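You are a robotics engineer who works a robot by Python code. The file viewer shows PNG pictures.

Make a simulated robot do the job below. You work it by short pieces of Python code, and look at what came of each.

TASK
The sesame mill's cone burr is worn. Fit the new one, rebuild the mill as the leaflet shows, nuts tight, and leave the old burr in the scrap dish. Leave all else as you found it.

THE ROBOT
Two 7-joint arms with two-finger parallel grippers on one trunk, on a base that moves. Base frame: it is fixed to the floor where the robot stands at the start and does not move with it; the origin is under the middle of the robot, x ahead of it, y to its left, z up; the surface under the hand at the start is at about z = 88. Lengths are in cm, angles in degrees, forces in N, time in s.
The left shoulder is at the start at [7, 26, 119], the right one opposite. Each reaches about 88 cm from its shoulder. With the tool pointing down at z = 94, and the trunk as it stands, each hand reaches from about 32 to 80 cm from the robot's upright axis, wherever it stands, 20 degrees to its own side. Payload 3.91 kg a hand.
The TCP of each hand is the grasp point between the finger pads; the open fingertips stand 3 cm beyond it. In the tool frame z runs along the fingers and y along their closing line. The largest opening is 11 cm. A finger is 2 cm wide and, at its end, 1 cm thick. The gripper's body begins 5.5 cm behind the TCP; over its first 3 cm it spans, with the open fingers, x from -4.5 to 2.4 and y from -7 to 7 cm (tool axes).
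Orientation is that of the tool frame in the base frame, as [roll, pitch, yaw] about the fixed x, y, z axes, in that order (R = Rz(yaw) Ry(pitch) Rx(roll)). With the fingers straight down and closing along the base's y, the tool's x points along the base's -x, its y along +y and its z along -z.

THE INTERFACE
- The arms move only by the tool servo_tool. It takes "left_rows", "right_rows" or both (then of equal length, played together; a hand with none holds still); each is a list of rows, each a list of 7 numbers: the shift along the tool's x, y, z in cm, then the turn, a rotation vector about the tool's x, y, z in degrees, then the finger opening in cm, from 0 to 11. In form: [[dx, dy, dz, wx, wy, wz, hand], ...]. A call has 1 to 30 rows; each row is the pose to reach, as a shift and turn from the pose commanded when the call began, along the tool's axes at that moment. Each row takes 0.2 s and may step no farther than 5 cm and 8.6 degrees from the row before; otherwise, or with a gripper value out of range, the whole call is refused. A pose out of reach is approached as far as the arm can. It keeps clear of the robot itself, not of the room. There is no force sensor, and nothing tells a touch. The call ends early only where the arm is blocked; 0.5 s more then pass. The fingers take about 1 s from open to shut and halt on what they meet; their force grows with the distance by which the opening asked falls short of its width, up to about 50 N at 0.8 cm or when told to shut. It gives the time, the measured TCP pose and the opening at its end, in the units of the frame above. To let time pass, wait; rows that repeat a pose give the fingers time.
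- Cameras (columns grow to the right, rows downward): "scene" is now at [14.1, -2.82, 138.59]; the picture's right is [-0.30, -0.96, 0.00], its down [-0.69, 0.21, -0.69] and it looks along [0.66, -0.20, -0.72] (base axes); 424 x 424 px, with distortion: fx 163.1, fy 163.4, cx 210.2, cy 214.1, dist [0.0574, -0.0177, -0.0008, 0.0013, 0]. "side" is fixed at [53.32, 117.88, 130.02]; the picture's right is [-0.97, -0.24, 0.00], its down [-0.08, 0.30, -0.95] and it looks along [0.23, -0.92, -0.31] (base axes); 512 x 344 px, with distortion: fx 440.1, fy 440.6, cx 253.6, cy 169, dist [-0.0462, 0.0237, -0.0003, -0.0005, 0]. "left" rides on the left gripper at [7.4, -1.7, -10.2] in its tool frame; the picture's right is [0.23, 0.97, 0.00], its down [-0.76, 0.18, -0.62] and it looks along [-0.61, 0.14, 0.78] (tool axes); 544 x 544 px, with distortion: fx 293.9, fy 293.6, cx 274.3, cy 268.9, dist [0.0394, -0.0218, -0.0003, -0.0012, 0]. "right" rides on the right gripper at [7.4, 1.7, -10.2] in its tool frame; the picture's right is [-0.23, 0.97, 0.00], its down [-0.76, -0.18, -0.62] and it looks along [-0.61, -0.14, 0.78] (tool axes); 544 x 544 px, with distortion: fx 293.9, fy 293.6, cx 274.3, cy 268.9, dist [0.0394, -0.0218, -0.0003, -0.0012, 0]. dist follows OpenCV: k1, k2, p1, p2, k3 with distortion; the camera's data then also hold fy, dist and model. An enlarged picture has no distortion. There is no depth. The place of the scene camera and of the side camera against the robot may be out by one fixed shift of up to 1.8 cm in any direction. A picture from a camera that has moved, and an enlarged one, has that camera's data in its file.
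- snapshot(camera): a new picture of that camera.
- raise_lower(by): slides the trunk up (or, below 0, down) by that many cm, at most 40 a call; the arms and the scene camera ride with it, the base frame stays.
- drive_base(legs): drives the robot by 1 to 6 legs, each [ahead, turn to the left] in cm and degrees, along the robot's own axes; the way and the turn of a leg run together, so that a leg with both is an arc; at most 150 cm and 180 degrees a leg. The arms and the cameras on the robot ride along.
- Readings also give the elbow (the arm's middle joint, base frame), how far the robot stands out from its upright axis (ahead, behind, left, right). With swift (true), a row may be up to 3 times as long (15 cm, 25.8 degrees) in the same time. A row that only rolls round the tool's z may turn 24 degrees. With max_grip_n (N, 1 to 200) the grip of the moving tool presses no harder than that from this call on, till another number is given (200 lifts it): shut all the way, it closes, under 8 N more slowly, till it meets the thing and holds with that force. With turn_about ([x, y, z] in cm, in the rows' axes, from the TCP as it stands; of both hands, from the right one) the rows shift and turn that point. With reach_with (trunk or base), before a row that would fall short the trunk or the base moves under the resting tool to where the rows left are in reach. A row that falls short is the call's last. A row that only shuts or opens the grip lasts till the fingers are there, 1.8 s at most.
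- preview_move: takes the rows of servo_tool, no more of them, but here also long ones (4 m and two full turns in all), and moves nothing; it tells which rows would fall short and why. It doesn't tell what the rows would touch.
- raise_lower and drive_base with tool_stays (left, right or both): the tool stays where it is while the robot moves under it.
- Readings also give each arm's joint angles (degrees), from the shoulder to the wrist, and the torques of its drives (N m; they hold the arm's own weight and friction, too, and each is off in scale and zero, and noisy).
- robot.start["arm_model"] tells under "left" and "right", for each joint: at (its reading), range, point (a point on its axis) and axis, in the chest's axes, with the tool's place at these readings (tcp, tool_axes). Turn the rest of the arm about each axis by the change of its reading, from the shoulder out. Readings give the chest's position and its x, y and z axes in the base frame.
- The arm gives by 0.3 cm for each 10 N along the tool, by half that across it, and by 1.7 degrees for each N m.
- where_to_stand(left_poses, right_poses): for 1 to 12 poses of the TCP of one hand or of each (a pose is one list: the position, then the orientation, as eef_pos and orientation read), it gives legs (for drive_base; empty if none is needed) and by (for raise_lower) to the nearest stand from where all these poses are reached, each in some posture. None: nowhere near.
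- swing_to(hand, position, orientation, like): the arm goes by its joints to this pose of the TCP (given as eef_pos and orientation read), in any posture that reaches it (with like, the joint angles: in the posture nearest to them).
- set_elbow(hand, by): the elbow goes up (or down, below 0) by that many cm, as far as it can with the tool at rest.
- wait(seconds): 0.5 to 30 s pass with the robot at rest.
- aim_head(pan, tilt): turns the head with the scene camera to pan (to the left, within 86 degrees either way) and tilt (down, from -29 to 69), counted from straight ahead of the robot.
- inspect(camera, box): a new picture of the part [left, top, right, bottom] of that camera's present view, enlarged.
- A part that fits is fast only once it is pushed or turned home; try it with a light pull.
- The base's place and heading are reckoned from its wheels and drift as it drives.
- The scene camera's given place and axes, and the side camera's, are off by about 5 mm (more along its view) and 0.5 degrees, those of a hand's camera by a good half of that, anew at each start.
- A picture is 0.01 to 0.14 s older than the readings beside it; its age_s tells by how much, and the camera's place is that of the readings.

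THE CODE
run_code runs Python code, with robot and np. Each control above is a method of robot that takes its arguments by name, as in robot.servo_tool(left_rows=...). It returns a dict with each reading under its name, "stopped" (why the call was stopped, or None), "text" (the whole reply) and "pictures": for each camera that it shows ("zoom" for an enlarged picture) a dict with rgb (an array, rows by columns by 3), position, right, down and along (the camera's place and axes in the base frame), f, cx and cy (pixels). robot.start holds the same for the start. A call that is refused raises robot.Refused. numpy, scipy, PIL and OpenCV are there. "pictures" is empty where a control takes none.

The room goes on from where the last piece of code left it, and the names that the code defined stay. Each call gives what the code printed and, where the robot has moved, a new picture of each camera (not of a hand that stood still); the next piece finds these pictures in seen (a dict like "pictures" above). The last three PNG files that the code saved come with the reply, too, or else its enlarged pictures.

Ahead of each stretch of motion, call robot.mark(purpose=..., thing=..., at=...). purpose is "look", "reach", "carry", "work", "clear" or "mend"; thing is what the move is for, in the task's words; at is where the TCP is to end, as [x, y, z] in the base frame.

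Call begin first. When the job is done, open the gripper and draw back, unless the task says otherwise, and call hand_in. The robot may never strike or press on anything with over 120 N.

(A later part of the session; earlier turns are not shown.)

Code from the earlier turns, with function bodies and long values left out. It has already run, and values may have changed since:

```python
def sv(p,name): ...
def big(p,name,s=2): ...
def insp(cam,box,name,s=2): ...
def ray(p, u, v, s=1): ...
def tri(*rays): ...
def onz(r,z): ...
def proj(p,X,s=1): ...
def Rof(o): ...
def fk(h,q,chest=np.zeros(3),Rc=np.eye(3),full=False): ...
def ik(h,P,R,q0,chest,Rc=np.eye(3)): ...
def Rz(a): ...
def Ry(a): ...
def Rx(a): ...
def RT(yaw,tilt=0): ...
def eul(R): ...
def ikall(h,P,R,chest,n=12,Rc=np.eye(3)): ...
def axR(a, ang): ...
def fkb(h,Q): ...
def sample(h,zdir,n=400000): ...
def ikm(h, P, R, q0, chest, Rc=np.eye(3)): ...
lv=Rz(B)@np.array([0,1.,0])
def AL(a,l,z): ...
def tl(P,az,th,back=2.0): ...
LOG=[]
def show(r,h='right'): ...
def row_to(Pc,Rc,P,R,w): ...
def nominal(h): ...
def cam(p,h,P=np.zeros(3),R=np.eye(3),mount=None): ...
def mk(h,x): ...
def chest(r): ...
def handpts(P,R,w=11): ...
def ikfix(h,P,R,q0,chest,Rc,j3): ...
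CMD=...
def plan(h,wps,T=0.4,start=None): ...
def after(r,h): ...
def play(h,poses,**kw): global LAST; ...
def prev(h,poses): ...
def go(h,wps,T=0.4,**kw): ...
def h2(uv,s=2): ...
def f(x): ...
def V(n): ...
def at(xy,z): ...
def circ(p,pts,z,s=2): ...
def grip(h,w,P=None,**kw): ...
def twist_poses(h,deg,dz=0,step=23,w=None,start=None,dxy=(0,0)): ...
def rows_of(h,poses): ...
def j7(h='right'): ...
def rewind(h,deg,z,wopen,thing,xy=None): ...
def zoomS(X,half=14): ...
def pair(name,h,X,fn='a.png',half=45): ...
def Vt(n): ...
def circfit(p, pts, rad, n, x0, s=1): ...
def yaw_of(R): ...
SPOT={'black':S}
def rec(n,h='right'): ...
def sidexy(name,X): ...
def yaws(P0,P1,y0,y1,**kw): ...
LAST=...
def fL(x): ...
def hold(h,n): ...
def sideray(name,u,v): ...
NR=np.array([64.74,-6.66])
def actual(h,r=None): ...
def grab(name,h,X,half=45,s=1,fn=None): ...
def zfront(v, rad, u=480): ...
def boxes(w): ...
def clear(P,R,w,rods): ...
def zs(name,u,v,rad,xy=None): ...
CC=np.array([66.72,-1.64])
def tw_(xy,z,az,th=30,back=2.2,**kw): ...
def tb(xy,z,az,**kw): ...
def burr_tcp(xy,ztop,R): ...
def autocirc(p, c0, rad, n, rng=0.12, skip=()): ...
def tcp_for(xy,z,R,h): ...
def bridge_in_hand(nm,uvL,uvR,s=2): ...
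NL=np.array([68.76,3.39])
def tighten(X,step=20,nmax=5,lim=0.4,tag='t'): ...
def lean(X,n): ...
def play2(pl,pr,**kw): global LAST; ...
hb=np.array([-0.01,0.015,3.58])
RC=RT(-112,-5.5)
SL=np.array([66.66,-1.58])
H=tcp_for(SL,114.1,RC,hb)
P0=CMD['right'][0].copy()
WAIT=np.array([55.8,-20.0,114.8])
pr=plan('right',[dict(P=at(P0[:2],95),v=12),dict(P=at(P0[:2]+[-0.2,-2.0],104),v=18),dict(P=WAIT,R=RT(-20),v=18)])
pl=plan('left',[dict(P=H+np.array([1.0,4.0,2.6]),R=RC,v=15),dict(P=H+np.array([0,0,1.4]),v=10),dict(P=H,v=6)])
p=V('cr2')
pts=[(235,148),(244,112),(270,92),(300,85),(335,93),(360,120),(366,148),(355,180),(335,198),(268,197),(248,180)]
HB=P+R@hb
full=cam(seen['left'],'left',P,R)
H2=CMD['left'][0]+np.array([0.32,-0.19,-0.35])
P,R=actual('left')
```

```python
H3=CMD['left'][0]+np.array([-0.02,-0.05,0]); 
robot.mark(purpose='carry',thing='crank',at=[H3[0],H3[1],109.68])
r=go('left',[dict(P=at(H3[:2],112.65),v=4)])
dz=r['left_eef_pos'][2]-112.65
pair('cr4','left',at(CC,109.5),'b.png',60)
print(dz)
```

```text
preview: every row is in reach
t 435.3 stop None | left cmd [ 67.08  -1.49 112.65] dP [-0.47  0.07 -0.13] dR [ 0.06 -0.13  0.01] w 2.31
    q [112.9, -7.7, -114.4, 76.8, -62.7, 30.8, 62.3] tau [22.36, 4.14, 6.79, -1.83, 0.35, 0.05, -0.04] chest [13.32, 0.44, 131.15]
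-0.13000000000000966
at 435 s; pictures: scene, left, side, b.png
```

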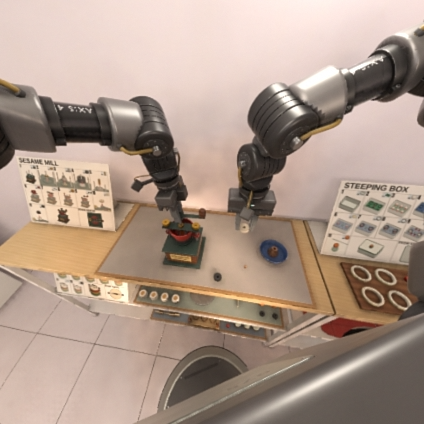

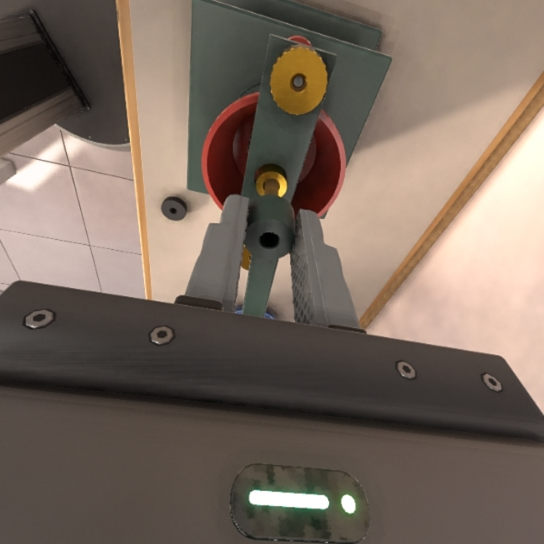

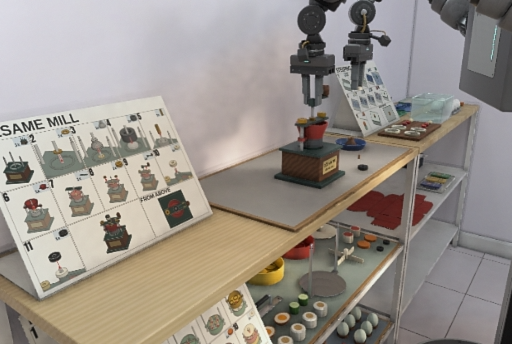

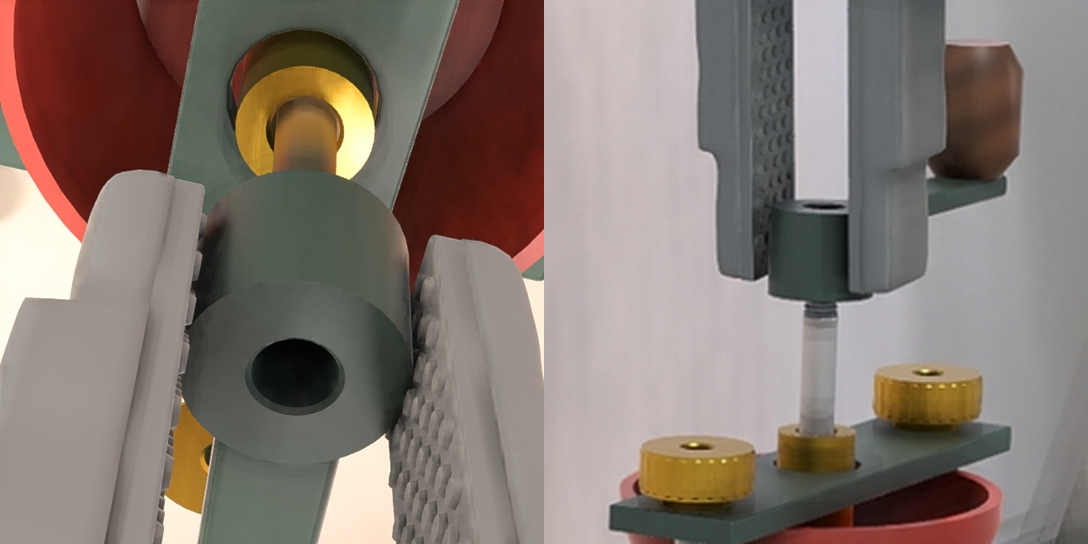

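```python
H4=np.array([66.98,-1.46,109.62])
robot.mark(purpose='carry',thing='crank',at=H4.tolist())
r=go('left',[dict(P=H4,v=5)])
pair('cr5','left',at(CC,107.5),'a.png',60)
```

```text
preview: every row is in reach
t 436.8 stop None | left cmd [ 66.98  -1.46 109.62] dP [-0.13  0.17 -0.05] dR [ 0.02 -0.22  0.02] w 2.31
    q [109.7, -7.7, -115.1, 77.3, -61.5, 27.4, 62.7] tau [21.56, 2.08, 6.24, -1.24, 0.04, 0.6, -0.12] chest [13.34, 0.43, 131.15]
at 437 s; pictures: scene, left, side, a.png
```

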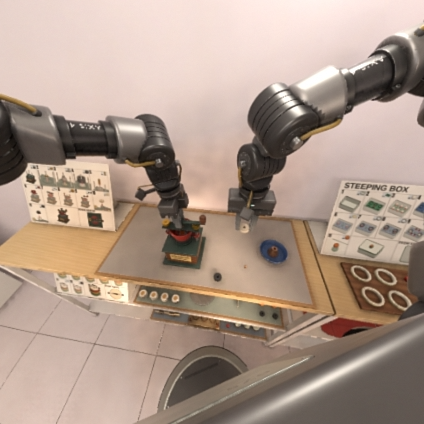

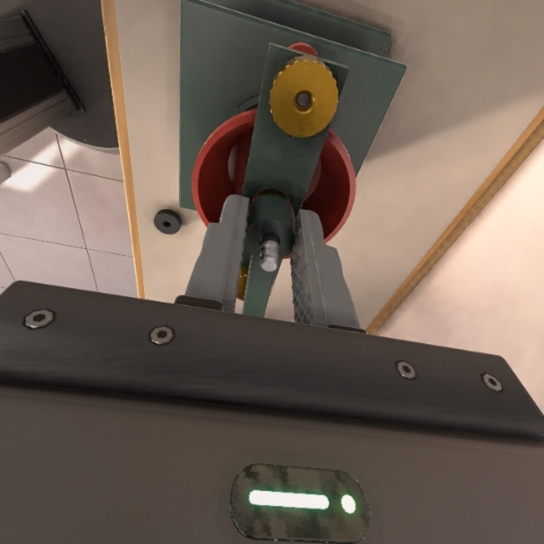

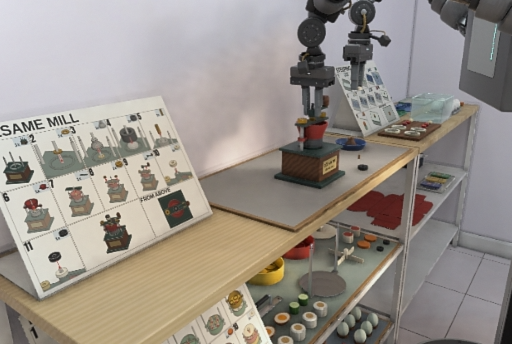

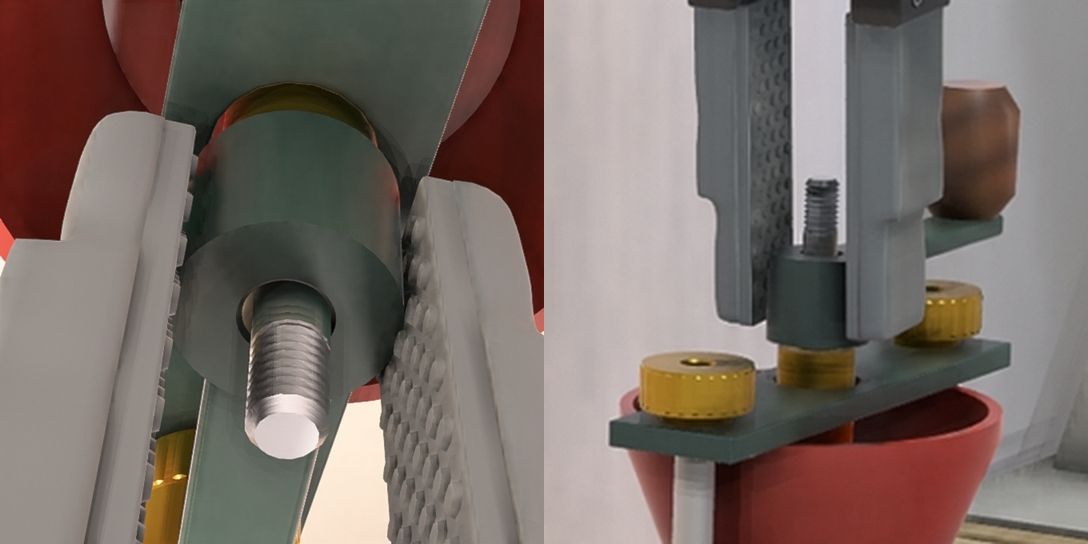

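```python
PL0=CMD['left'][0].copy(); REST_L=np.array([54.0,27.0,119.0])
robot.mark(purpose='clear',thing='crank',at=REST_L.tolist())
grip('left',4.2)
pl=plan('left',[dict(P=PL0+np.array([0,0.1,3.0]),v=10),dict(P=PL0+np.array([0.3,2.0,6.0]),v=16),dict(P=REST_L,R=RT(-90),w=6,v=22)])
HS=np.array([66.70,-1.62,113.65]); PR0=CMD['right'][0].copy()
pr=plan('right',[dict(P=PR0+np.array([0.3,0.5,0.3]),dt=0.9),dict(P=HS+np.array([-1.2,-2.1,2.2]),v=15),dict(P=HS+np.array([0,0,1.2]),v=9),dict(P=HS,v=5)])
n=max(len(pl),len(pr))
print([round(float(np.linalg.norm(pl[min(i,len(pl)-1)][0][:2]-pr[min(i,len(pr)-1)][0][:2])),1) for i in range(n)])
robot.mark(purpose='carry',thing='white spacer',at=HS.tolist())
play2(pl,pr)
pair('sp3','right',at(CC,109.6),'a.png',60)
P,R=actual('right'); print(P)
```

```text
t 437.6 stop None | left cmd [ 66.98  -1.46 109.62] dP [-0.16  0.21 -0.14] dR [ 0.02 -0.22  0.02] w 4.19
    q [109.7, -7.6, -115.1, 77.4, -61.5, 27.3, 62.7] tau [22.43, 3.24, 6.6, -2.22, 0.24, 0.16, -0.07] chest [13.3, 0.44, 131.15]
[21.6, 21.7, 22.3, 23.8, 26.1, 27.9, 29.0, 30.0, 31.4, 33.1, 33.9, 33.3, 32.1, 31.5, 31.3, 31.3]
preview: every row is in reach
t 441.2 stop None | left cmd [ 54.  27. 119.] dP [-0.21 -0.03 -0.29] dR [ 0.2 -0.3  0.1] w 5.97
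    q [130.0, 36.0, -115.0, 128.9, -70.1, 24.4, 87.0] tau [15.81, -4.36, 6.35, -2.04, 0.07, 0.07, -0.07] chest [13.35, 0.44, 130.99]
t 441.2 stop None | right cmd [ 66.7   -1.62 113.65] dP [-0.11  0.14 -0.13] dR [-0.16 -0.15 -0.3 ] w 2.88
    q [118.2, 2.6, -119.0, 91.4, -61.9, 27.4, -158.1] tau [20.68, 2.87, 6.3, -2.4, -0.11, 0.05, 0.07] chest [13.35, 0.44, 130.99]
[ 66.62  -1.52 113.55]
at 441 s; pictures: scene, right, left, side, a.png
```

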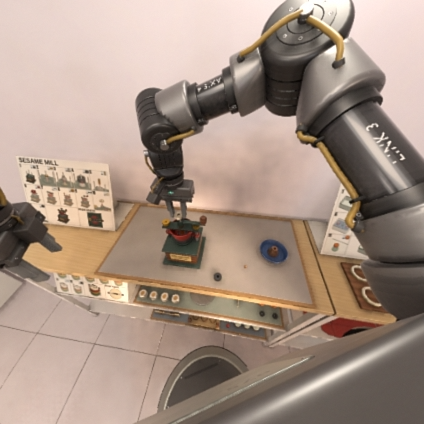

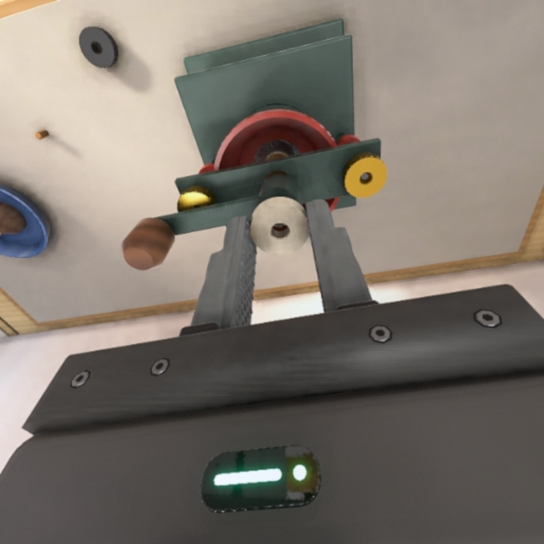

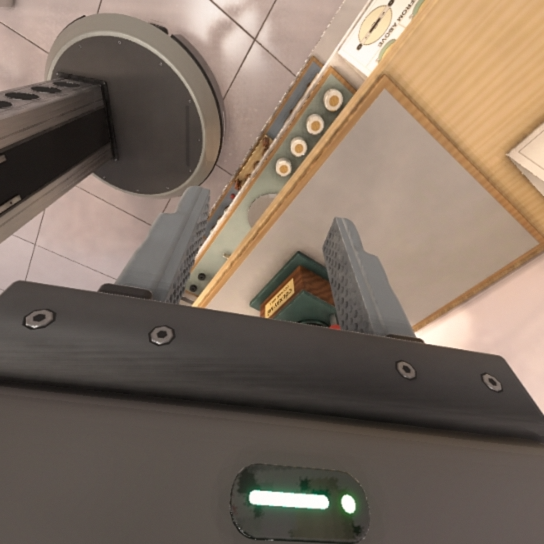

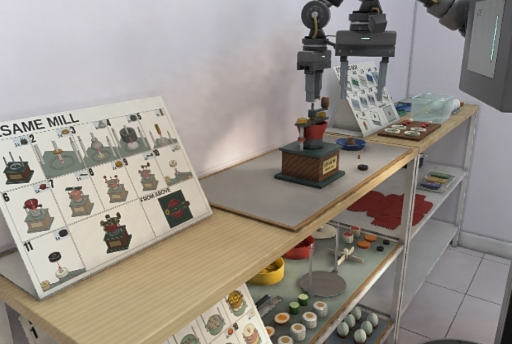

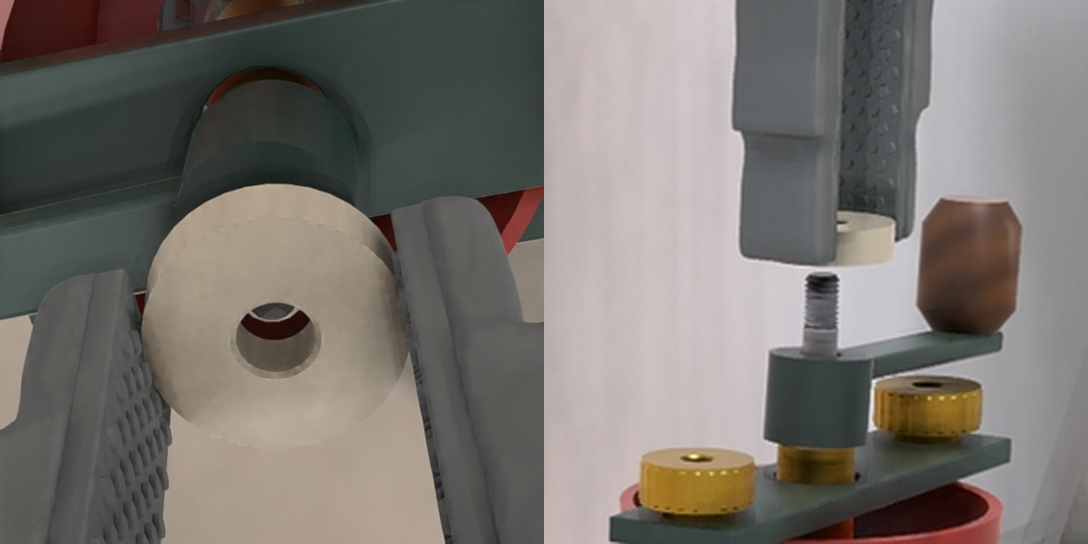

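```python
p=V('sp3')
print(proj(p,[at(P[:2],P[2]-2.47),at(P[:2],P[2]-3.25),at(P[:2],109.8),at(CC,109.8)]))
print(circ(p,[(252,308),(262,317),(274,320),(288,316),(298,307)],109.8,1))
print(circ(p,[(188,160),(200,118),(222,92),(268,78),(310,88),(338,112),(352,145)],105.96,1))
print(circ(p,[(178,205),(195,170),(225,150),(268,141),(310,150),(340,172),(355,200)],107.95,1))
print(sidexy('sp3',[at(P[:2],110.3),at(CC,109.8)]))
```

```text
[[275.86 338.99]
 [274.87 303.91]
 [274.28 282.73]
 [270.18 294.15]]
(array([66.79, -1.62]), np.float64(0.311), np.float64(0.005))
(array([66.73, -1.59]), np.float64(1.169), np.float64(0.015))
(array([66.76, -1.69]), np.float64(1.209), np.float64(0.018))
[[827.71 253.11]
 [822.93 274.05]]
at 441 s; pictures: none, as the robot has not moved
```

```python
C2=CMD['right'][0][:2]+np.array([0.15,-0.10])
robot.mark(purpose='carry',thing='white spacer',at=at(C2,111.3).tolist())
r=go('right',[dict(P=at(C2,113.45),v=2.5),dict(P=at(C2,112.55),v=3)])
pair('sp4','right',at(CC,109.6),'b.png',60)
print(actual('right')[0])
```

```text
preview: every row is in reach
t 442.4 stop None | right cmd [ 66.85  -1.72 112.55] dP [-0.01  0.    0.16] dR [-0.13 -0.06 -0.3 ] w 2.88
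    q [117.4, 2.6, -119.5, 91.2, -61.5, 26.7, -158.3] tau [20.46, 3.22, 6.58, -2.85, -0.24, -0.11, 0.01] chest [13.34, 0.44, 130.99]
[ 66.84  -1.72 112.67]
at 442 s; pictures: scene, right, side, b.png
```

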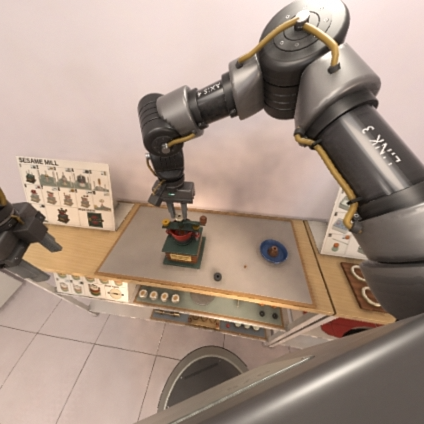

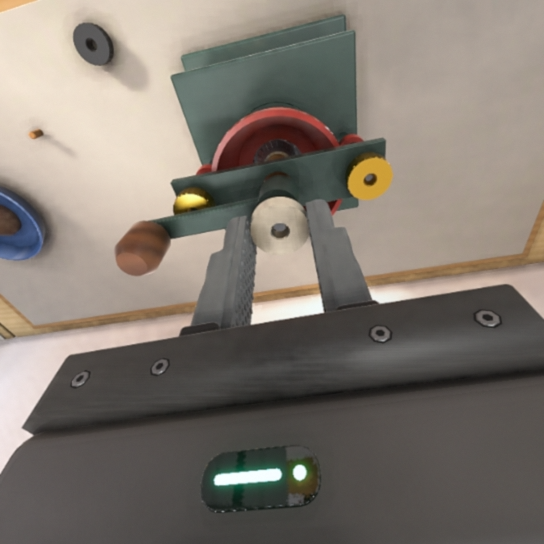

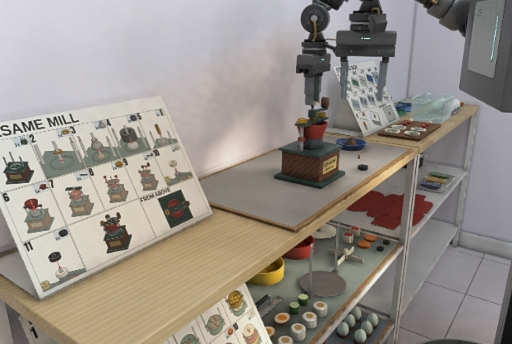

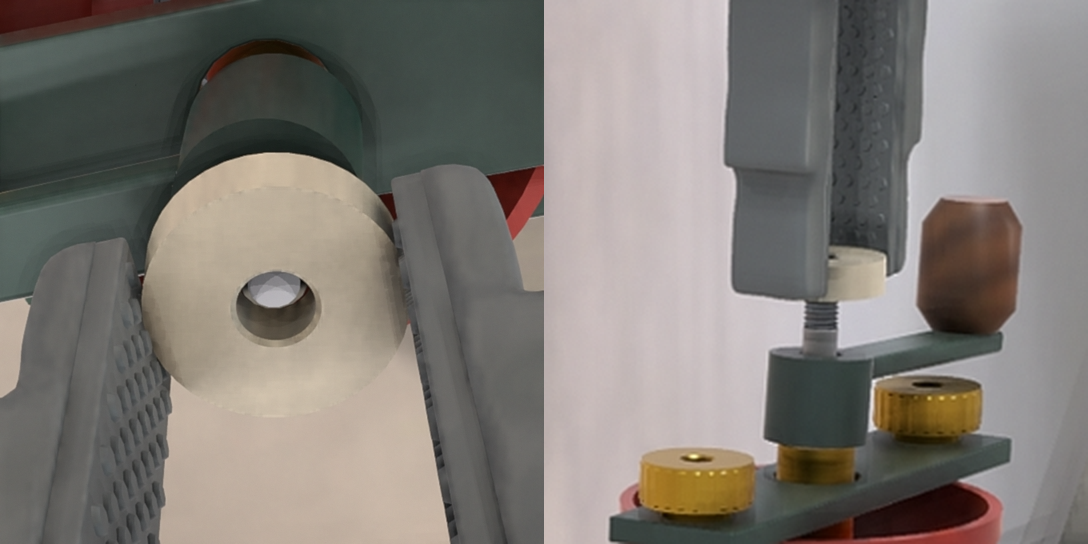

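```python
C2=np.array([66.80,-1.67])
robot.mark(purpose='carry',thing='white spacer',at=at(C2,111.2).tolist())
r=go('right',[dict(P=at(C2,111.2),v=3.5)])
pair('sp5','right',at(CC,109.0),'a.png',60)
print(actual('right')[0])
```

```text
preview: every row is in reach
t 443.7 stop None | right cmd [ 66.8   -1.67 111.2 ] dP [-0.02  0.03  0.  ] dR [-0.07 -0.19 -0.3 ] w 2.88
    q [116.0, 2.7, -119.8, 91.7, -60.8, 24.9, -157.8] tau [19.9, 2.66, 5.83, -2.08, -0.55, 0.12, 0.06] chest [13.32, 0.48, 130.99]
[ 66.78  -1.65 111.2 ]
at 444 s; pictures: scene, right, side, a.png
```

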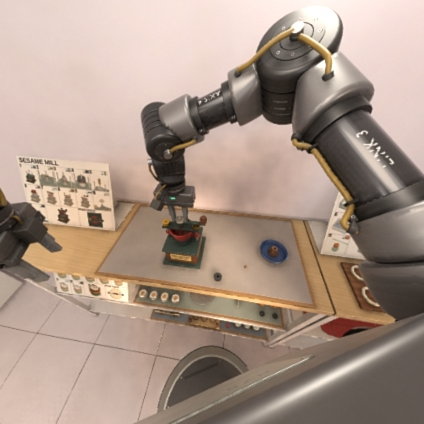

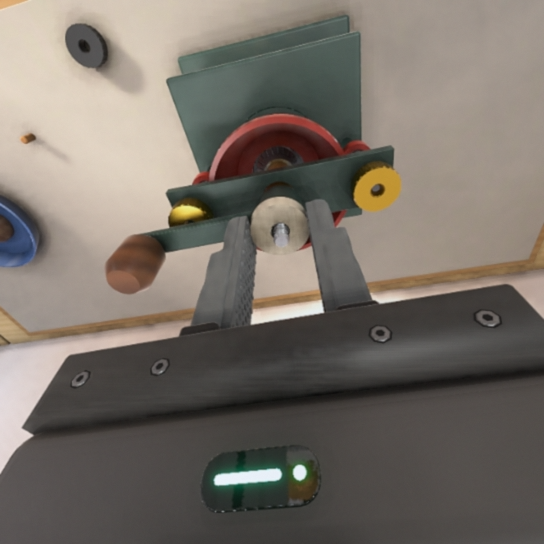

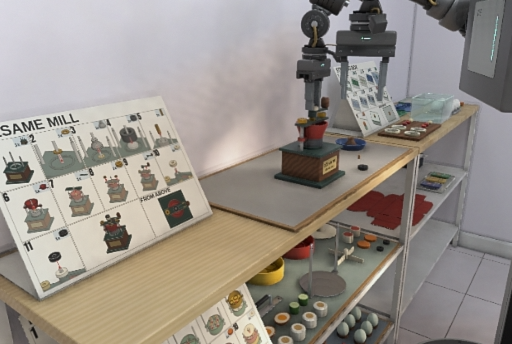

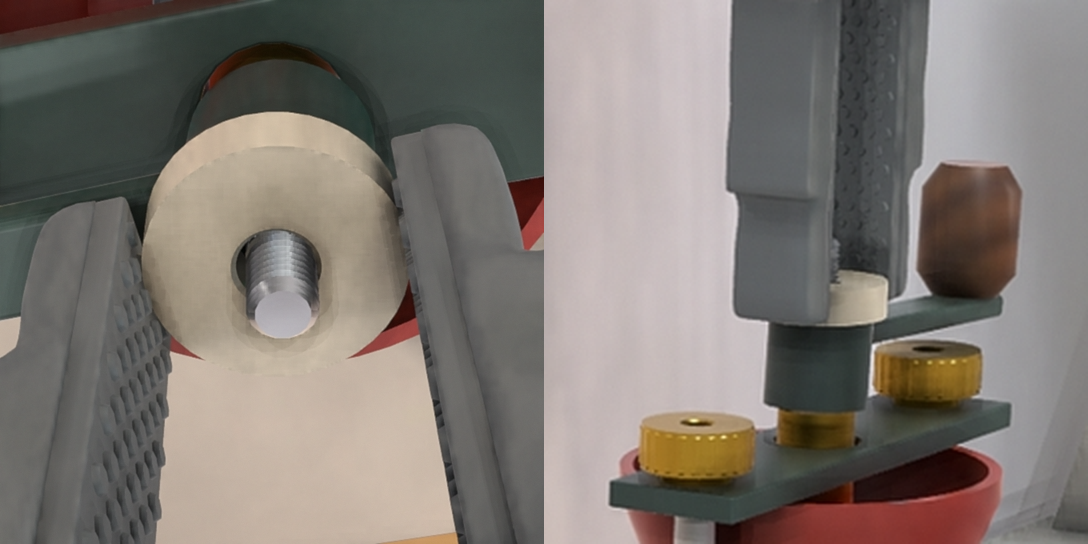

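```python
P0=CMD['right'][0].copy(); S=SPOT['black']
robot.mark(purpose='clear',thing='white spacer',at=at(P0[:2],114.5).tolist())
grip('right',4.3)
robot.mark(purpose='reach',thing='black top nut',at=at(S,95.0).tolist())
wps=[dict(P=at(P0[:2],113.6),v=10),dict(P=at(P0[:2]+[-1.8,-0.6],115.2),v=15),dict(P=at(S+np.array([2.0,1.2]),113.0),v=22),dict(P=at(S,106),v=22),dict(P=at(S,98),v=22),dict(P=at(S,95),v=10)]
ps=plan('right',wps)
KN=np.array(CC)-8.5*lv[:2]
rods=[(CC,105,109.8,0.4),(KN,107,110.4,1.3),(NR,105,106.5,1.2),(CC,98,104.5,4.6)]
for q in ps: print(np.round(q[0],1),[float(x) for x in clear(q[0],q[1],q[2],rods)])
t=prev('right',ps); assert 'short' not in t
assert min(min(clear(q[0],q[1],q[2],rods)) for q in ps[2:])>1.0
play('right',ps)
X=at(S,89.95)
p=grab('bk1','right',X,60,1.5,'a.png')
print(proj(p,X,1.5), actual('right')[0])
```

```text
t 444.6 stop None | right cmd [ 66.8   -1.67 111.2 ] dP [-0.07 -0.06  0.09] dR [-0.07 -0.19 -0.3 ] w 4.39
    q [115.9, 2.7, -119.9, 91.7, -60.8, 24.9, -157.9] tau [20.31, 1.76, 6.18, -2.95, -0.12, 0.14, 0.0] chest [13.33, 0.46, 130.99]
[ 66.8  -1.7 111.7] [1.75, 3.67, 1.92, 0.13]
[ 66.5  -1.8 113. ] [1.57, 3.8, 2.86, 1.27]
[ 65.1  -2.5 114.4] [1.39, 2.76, 3.76, 2.33]
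[ 62.4  -4.2 114.6] [2.55, 1.34, 4.37, 2.89]
[ 59.2  -6.5 114. ] [5.69, 2.94, 5.05, 4.24]
[ 56.1  -8.8 113.2] [9.34, 4.95, 6.42, 6.67]
[ 53.8 -10.4 111.1] [10.69, 6.4, 7.9, 8.36]
[ 52.6 -11.2 107.5] [10.31, 5.4, 8.77, 8.71]
[ 52.1 -11.5 103.6] [10.39, 4.91, 7.27, 7.12]
[ 52.  -11.5  99.8] [10.47, 4.99, 6.93, 6.3]
[ 52.  -11.5  97. ] [10.47, 4.99, 6.65, 6.27]
[ 52.  -11.5  95.5] [10.48, 5.06, 6.65, 6.27]
[ 52.  -11.5  95. ] [10.51, 5.16, 6.65, 6.27]
preview: every row is in reach
t 447.6 stop None | right cmd [ 52.01 -11.5   95.  ] dP [-0.07 -0.1  -0.07] dR [-0.07 -0.19 -0.3 ] w 4.39
    q [98.0, 13.2, -126.1, 125.3, -57.0, -12.4, -140.5] tau [18.03, -0.4, 5.94, 1.74, -0.1, 0.01, 0.11] chest [13.43, 0.31, 131.18]
[[419.51 413.35]] [ 51.96 -11.58  94.95]
at 448 s; pictures: scene, right, side, a.png
```

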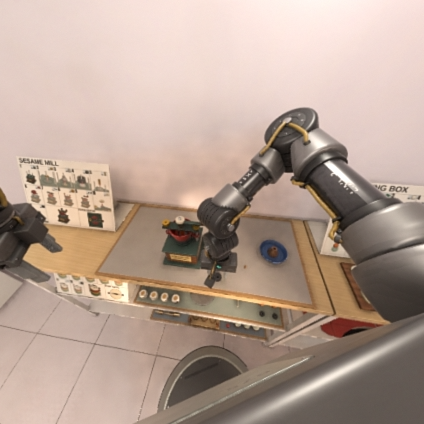

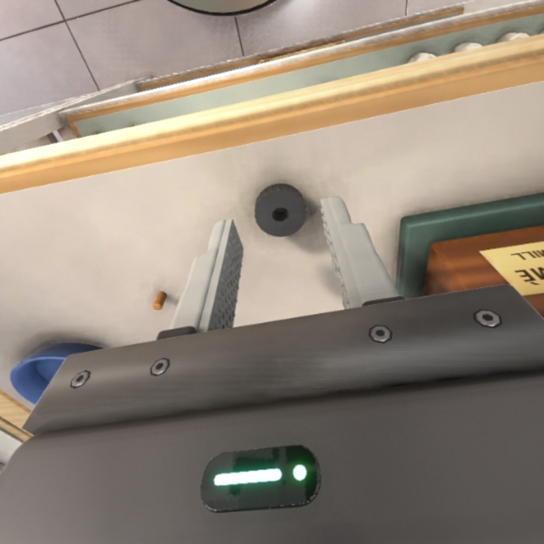

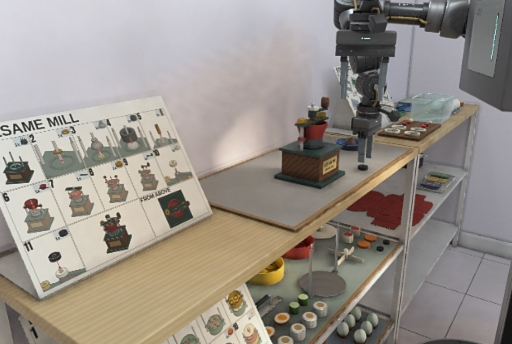

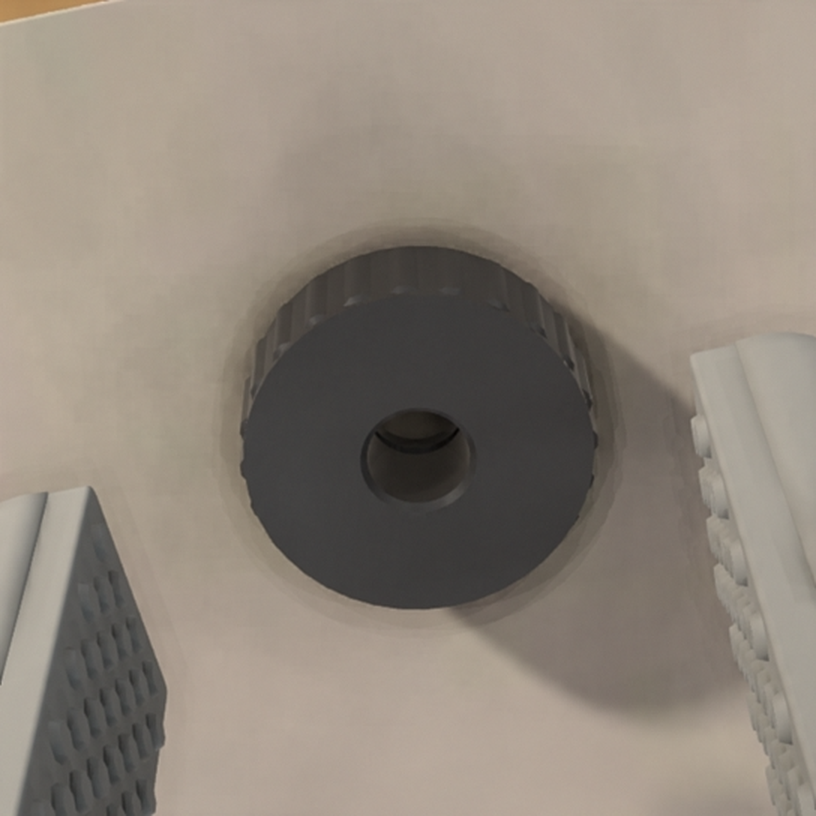

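```python
c=onz(ray(p,419,459,1.5),89.95); print(c)
print(circ(p,[(244,460),(265,370),(330,318),(410,294),(500,310),(570,370),(595,455),(560,545),(490,596),(420,609),(340,592),(275,540)],89.95,1.5))
tgt=at(c[:2]+np.array([0.03,0.08]),92.25)
robot.mark(purpose='reach',thing='black top nut',at=tgt.tolist())
go('right',[dict(P=tgt+np.array([0,0,1.4]),v=7),dict(P=tgt,v=7)])
r=grip('right',0,max_grip_n=45)
P,R=actual('right')
p=grab('bk2','right',at(c[:2],89.95),50,1.5,'a.png')
print(P, proj(p,at(P[:2],89.95),1.5))
```

```text
[ 52.37 -11.74  89.95]
(array([ 52.38, -11.74]), np.float64(1.507), np.float64(0.034))
preview: every row is in reach
t 449.0 stop None | right cmd [ 52.4  -11.66  92.25] dP [-0.08  0.13 -0.02] dR [-0.07 -0.19 -0.2 ] w 4.39
    q [94.3, 13.5, -127.6, 121.8, -56.0, -14.7, -144.2] tau [18.41, -0.21, 6.02, 1.7, -0.04, 0.05, 0.04] chest [13.42, 0.33, 131.17]
t 449.8 stop None | right cmd [ 52.4  -11.66  92.25] dP [-0.06  0.07 -0.03] dR [ 0.06 -0.13 -0.3 ] w 2.81
    q [94.3, 13.6, -127.5, 121.8, -56.0, -14.6, -144.1] tau [18.5, -1.03, 5.83, 1.88, -0.16, 0.1, 0.03] chest [13.42, 0.32, 131.17]
[ 52.35 -11.61  92.23] [[423.37 408.04]]
at 450 s; pictures: scene, right, side, a.png
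```

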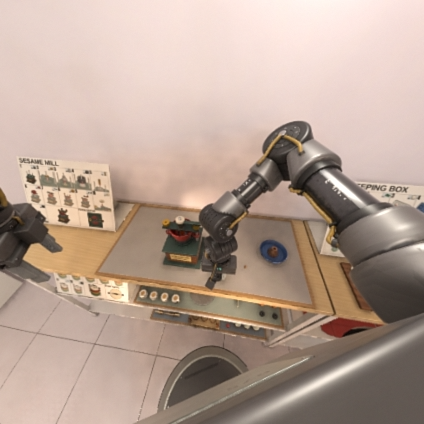

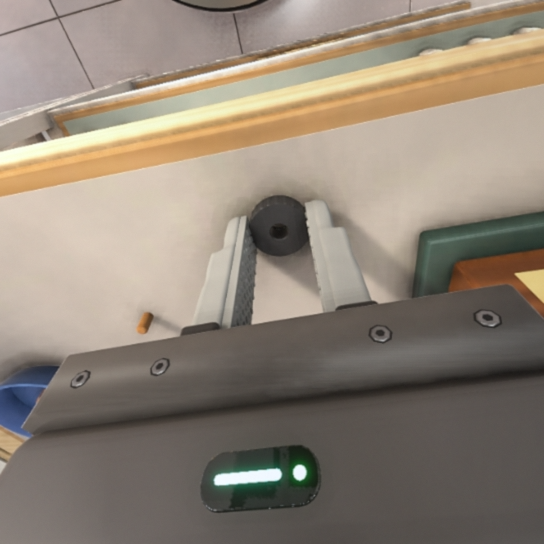

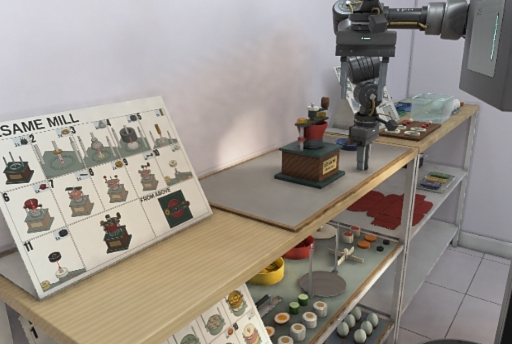

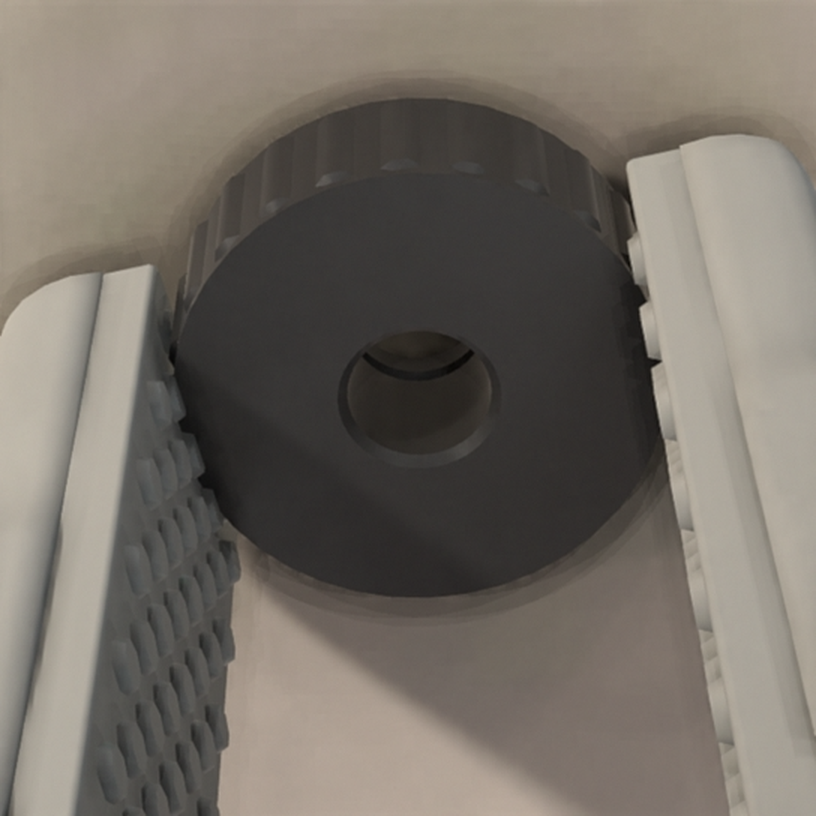

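```python
assert 2.7<LAST['right_gripper_width']<3.05
P0=CMD['right'][0].copy(); CS=np.array([66.82,-1.70])
robot.mark(purpose='carry',thing='black top nut',at=at(CS,113.75).tolist())
wps=[dict(P=at(P0[:2],96),v=14),dict(P=at(P0[:2]+[0.5,0.4],108),v=22),dict(P=at(P0[:2]+[3.5,2.8],114.8),v=22),dict(P=at(CS+[-2.0,-1.0],116.0),R=RT(-17),v=20),dict(P=at(CS,115.2),v=10),dict(P=at(CS,113.75),v=5)]
ps=plan('right',wps)
for q in ps: print(np.round(q[0],1),[float(x) for x in clear(q[0]-np.array([0,0,0.5]),q[1],2.9,rods)])
go('right',wps)
pair('bk3','right',at(CC,109.8),'a.png',60)
P,R=actual('right'); print(P)
```

```text
[ 52.4 -11.7  93. ] [10.74, 4.98, 6.29, 5.97]
[ 52.4 -11.6  95. ] [10.25, 4.92, 6.27, 5.95]
[ 52.5 -11.6  98.4] [10.04, 4.5, 6.18, 5.84]
[ 52.7 -11.4 102.4] [9.84, 4.33, 6.35, 6.05]
[ 53.  -11.2 106.5] [9.54, 4.3, 7.53, 7.42]
[ 54.  -10.4 110.3] [9.81, 5.89, 7.93, 8.45]
[ 55.7  -9.  113.4] [10.21, 5.17, 6.77, 7.33]
[ 58.2  -7.3 115. ] [7.43, 3.69, 5.86, 5.77]
[ 61.2  -5.2 115.5] [4.21, 1.83, 5.09, 3.94]
[ 64.   -3.3 115.7] [2.26, 2.69, 4.58, 3.2]
[ 65.9  -2.2 115.4] [1.85, 4.16, 4.64, 2.87]
[ 66.7  -1.8 114.7] [1.51, 4.6, 4.22, 2.19]
[ 66.8  -1.7 114. ] [1.19, 4.64, 3.72, 1.58]
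[ 66.8  -1.7 113.8] [1.09, 4.64, 3.51, 1.32]
preview: every row is in reach
t 453.1 stop None | right cmd [ 66.82  -1.7  113.75] dP [-0.04 -0.04  0.02] dR [ 0.16 -0.15  0.1 ] w 2.81
    q [118.7, 2.9, -119.7, 91.8, -60.8, 27.7, -161.3] tau [20.16, 2.61, 6.39, -2.66, -0.04, 0.03, 0.08] chest [13.42, 0.32, 131.19]
[ 66.79  -1.73 113.77]
at 453 s; pictures: scene, right, side, a.png
```

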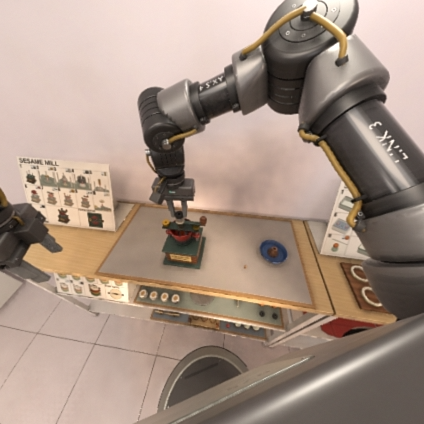

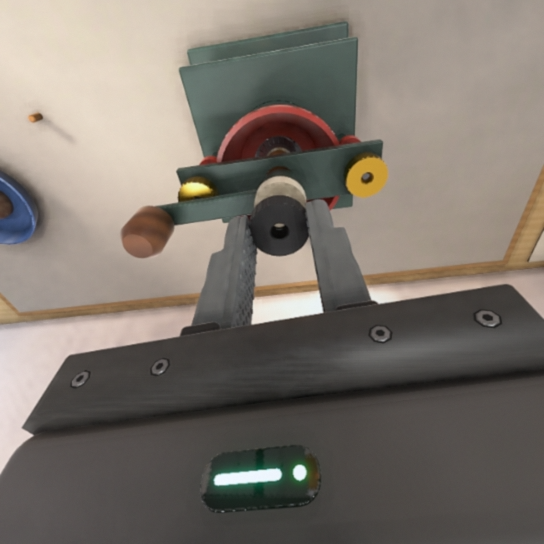

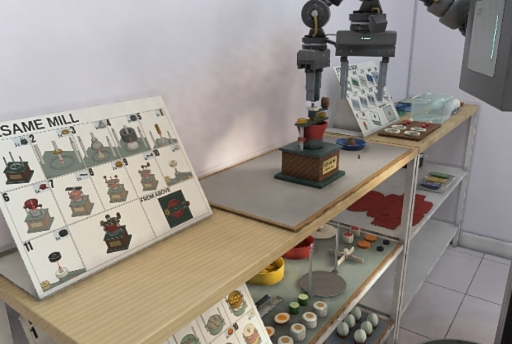

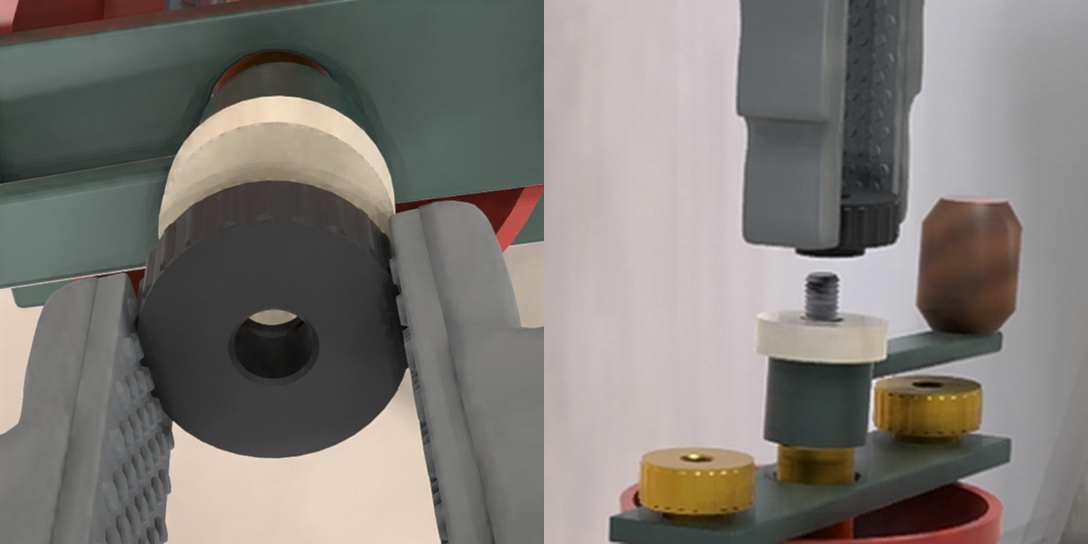

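```python
CS=np.array([66.96,-1.63])
robot.mark(purpose='carry',thing='black top nut',at=at(CS,112.85).tolist())
go('right',[dict(P=at(CS,113.55),v=2.5),dict(P=at(CS,112.85),v=3)])
pair('bk4','right',at(CC,109.8),'a.png',60)
P,R=actual('right'); print(P)
```

```text
preview: every row is in reach
t 454.8 stop None | right cmd [ 66.96  -1.63 112.85] dP [-0.08 -0.12 -0.05] dR [ 0.1  -0.03  0.2 ] w 2.83
    q [117.6, 2.4, -120.3, 91.0, -60.5, 27.2, -161.6] tau [21.14, 2.08, 6.25, -4.14, 0.23, -0.53, 0.01] chest [13.1, 0.43, 131.22]
[ 66.9   -1.72 112.81]
at 455 s; pictures: scene, right, side, a.png
```

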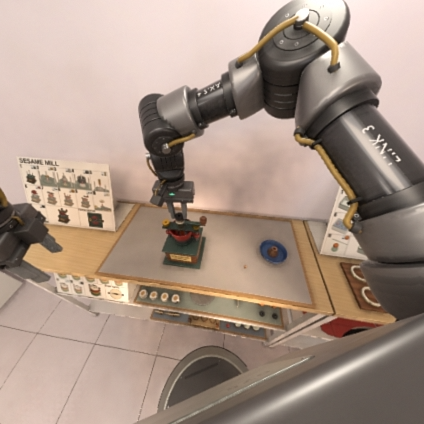

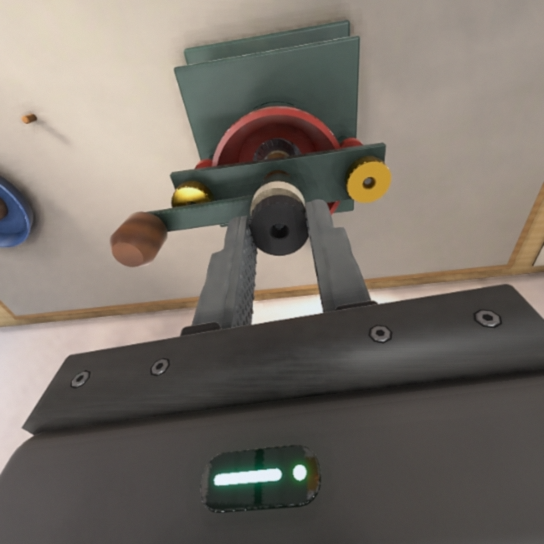

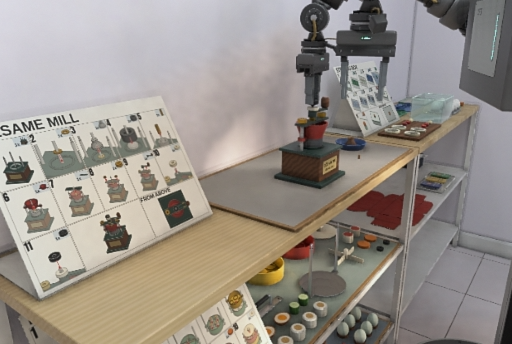

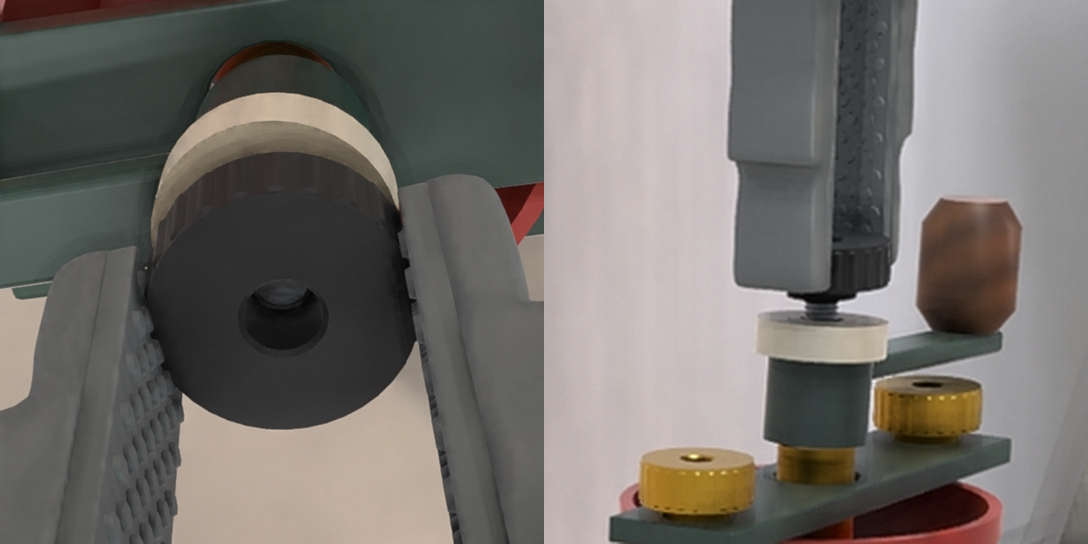

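```python
CS=np.array([66.86,-1.66])
robot.mark(purpose='work',thing='black top nut',at=at(CS,112.45).tolist())
P,R,w=CMD['right']
st=(at(CS,112.55),R,0)
ps=[st]+twist_poses('right',-322,-0.10,start=st)
t=prev('right',ps); assert 'short' not in t
play('right',ps); TOT=322
pair('bk5','right',at(CC,109.8),'a.png',60)
```

```text
preview: every row is in reach
t 458.4 stop None | right cmd [ 66.86  -1.66 112.45] dP [0.04 0.02 0.23] dR [-0.06 -0.13  0.1 ] w 2.8
    q [111.2, 4.7, -109.3, 88.7, -73.0, 21.3, 155.8] tau [18.27, 2.44, 5.67, -1.51, -0.19, -0.23, 0.08] chest [13.35, 0.47, 131.22]
at 458 s; pictures: scene, right, side, a.png
```

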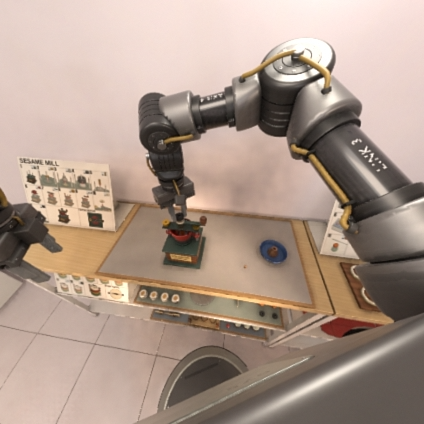

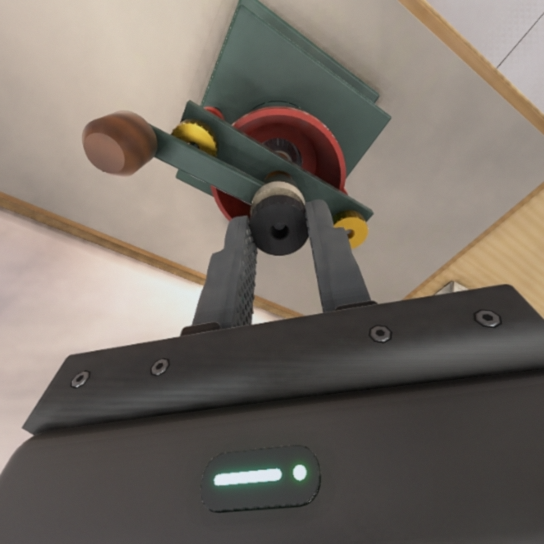

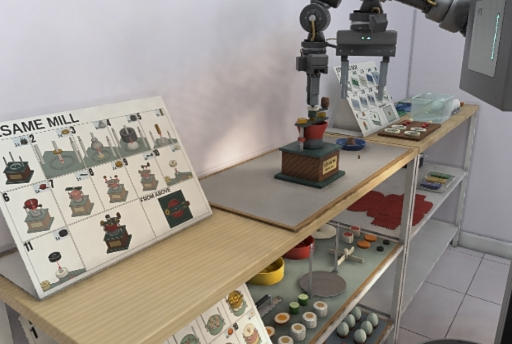

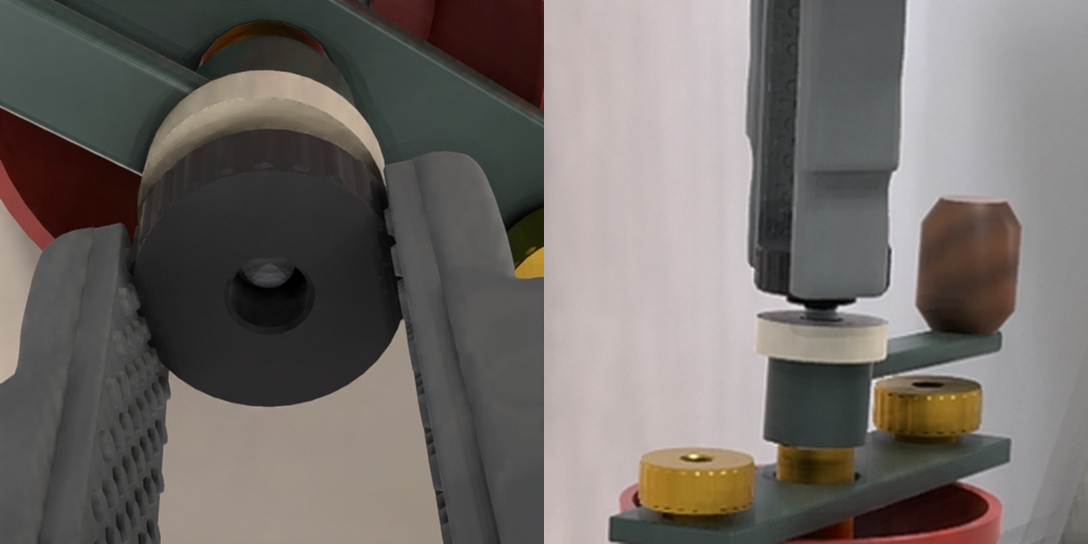

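```python
CS=np.array([66.82,-1.66])
for k,z in enumerate([112.58,112.47,112.37]):
    rewind('right',324 if k else 322,z,4.2,'black top nut',CS)
    assert 2.7<LAST['right_gripper_width']<3.05
    robot.mark(purpose='work',thing='black top nut',at=at(CS,z-0.11).tolist())
    r=play('right',twist_poses('right',-324,-0.11)); TOT+=324
    pair('bk6%d'%k,'right',at(CC,109.8),'abc'[k]+'.png',60)
    if abs(r['right_joint torques'][6])>0.25: break
print(TOT)
```

```text
t 462.9 stop None | right cmd [ 66.82  -1.66 112.58] dP [ 0.04  0.09 -0.12] dR [-0.06 -0.19  0.1 ] w 2.82
    q [124.3, -1.8, -133.1, 93.7, -44.0, 31.6, -154.6] tau [20.56, 3.62, 5.21, -3.69, -0.04, -0.06, 0.07] chest [13.37, 0.31, 131.24]
t 466.4 stop None | right cmd [ 66.82  -1.66 112.47] dP [-0.01  0.04 -0.18] dR [ 0.25 -0.12 -0.2 ] w 2.82
    q [111.4, 4.9, -109.9, 89.2, -72.0, 21.5, 158.5] tau [22.66, 3.31, 6.84, -2.99, -0.56, -0.34, 0.04] chest [13.37, 0.5, 131.21]
t 470.7 stop None | right cmd [ 66.82  -1.66 112.47] dP [ 0.06  0.06 -0.2 ] dR [-0.   0.   0.2] w 2.81
    q [123.3, -1.3, -131.6, 93.2, -46.1, 31.1, -155.6] tau [19.58, 2.3, 5.48, -3.5, 0.19, 0.18, 0.06] chest [13.37, 0.52, 131.12]
t 474.2 stop None | right cmd [ 66.82  -1.66 112.36] dP [ 0.18  0.02 -0.02] dR [-0.03 -0.22 -0.1 ] w 2.81
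    q [111.1, 4.6, -109.9, 88.8, -72.4, 21.3, 158.3] tau [21.28, 3.28, 6.57, -2.48, -0.56, -0.22, 0.06] chest [13.27, 0.53, 131.15]
t 478.7 stop None | right cmd [ 66.82  -1.66 112.37] dP [-0.04 -0.06 -0.17] dR [ 0.04 -0.22 -0.2 ] w 2.81
    q [123.2, -1.1, -131.4, 93.6, -46.2, 30.5, -155.2] tau [19.83, 3.78, 5.08, -2.9, -0.17, 0.12, 0.13] chest [13.32, 0.48, 131.17]
t 482.2 stop None | right cmd [ 66.82  -1.66 112.26] dP [ 0.12  0.16 -0.19] dR [ 0.41  0.03 -0.3 ] w 2.78
    q [110.1, 5.2, -108.0, 88.6, -74.0, 20.5, 157.8] tau [22.24, 2.7, 7.12, -2.99, -0.28, -0.54, 0.09] chest [13.28, 0.53, 131.1]
1294
at 482 s; pictures: scene, right, side, a.png, b.png, c.png
```

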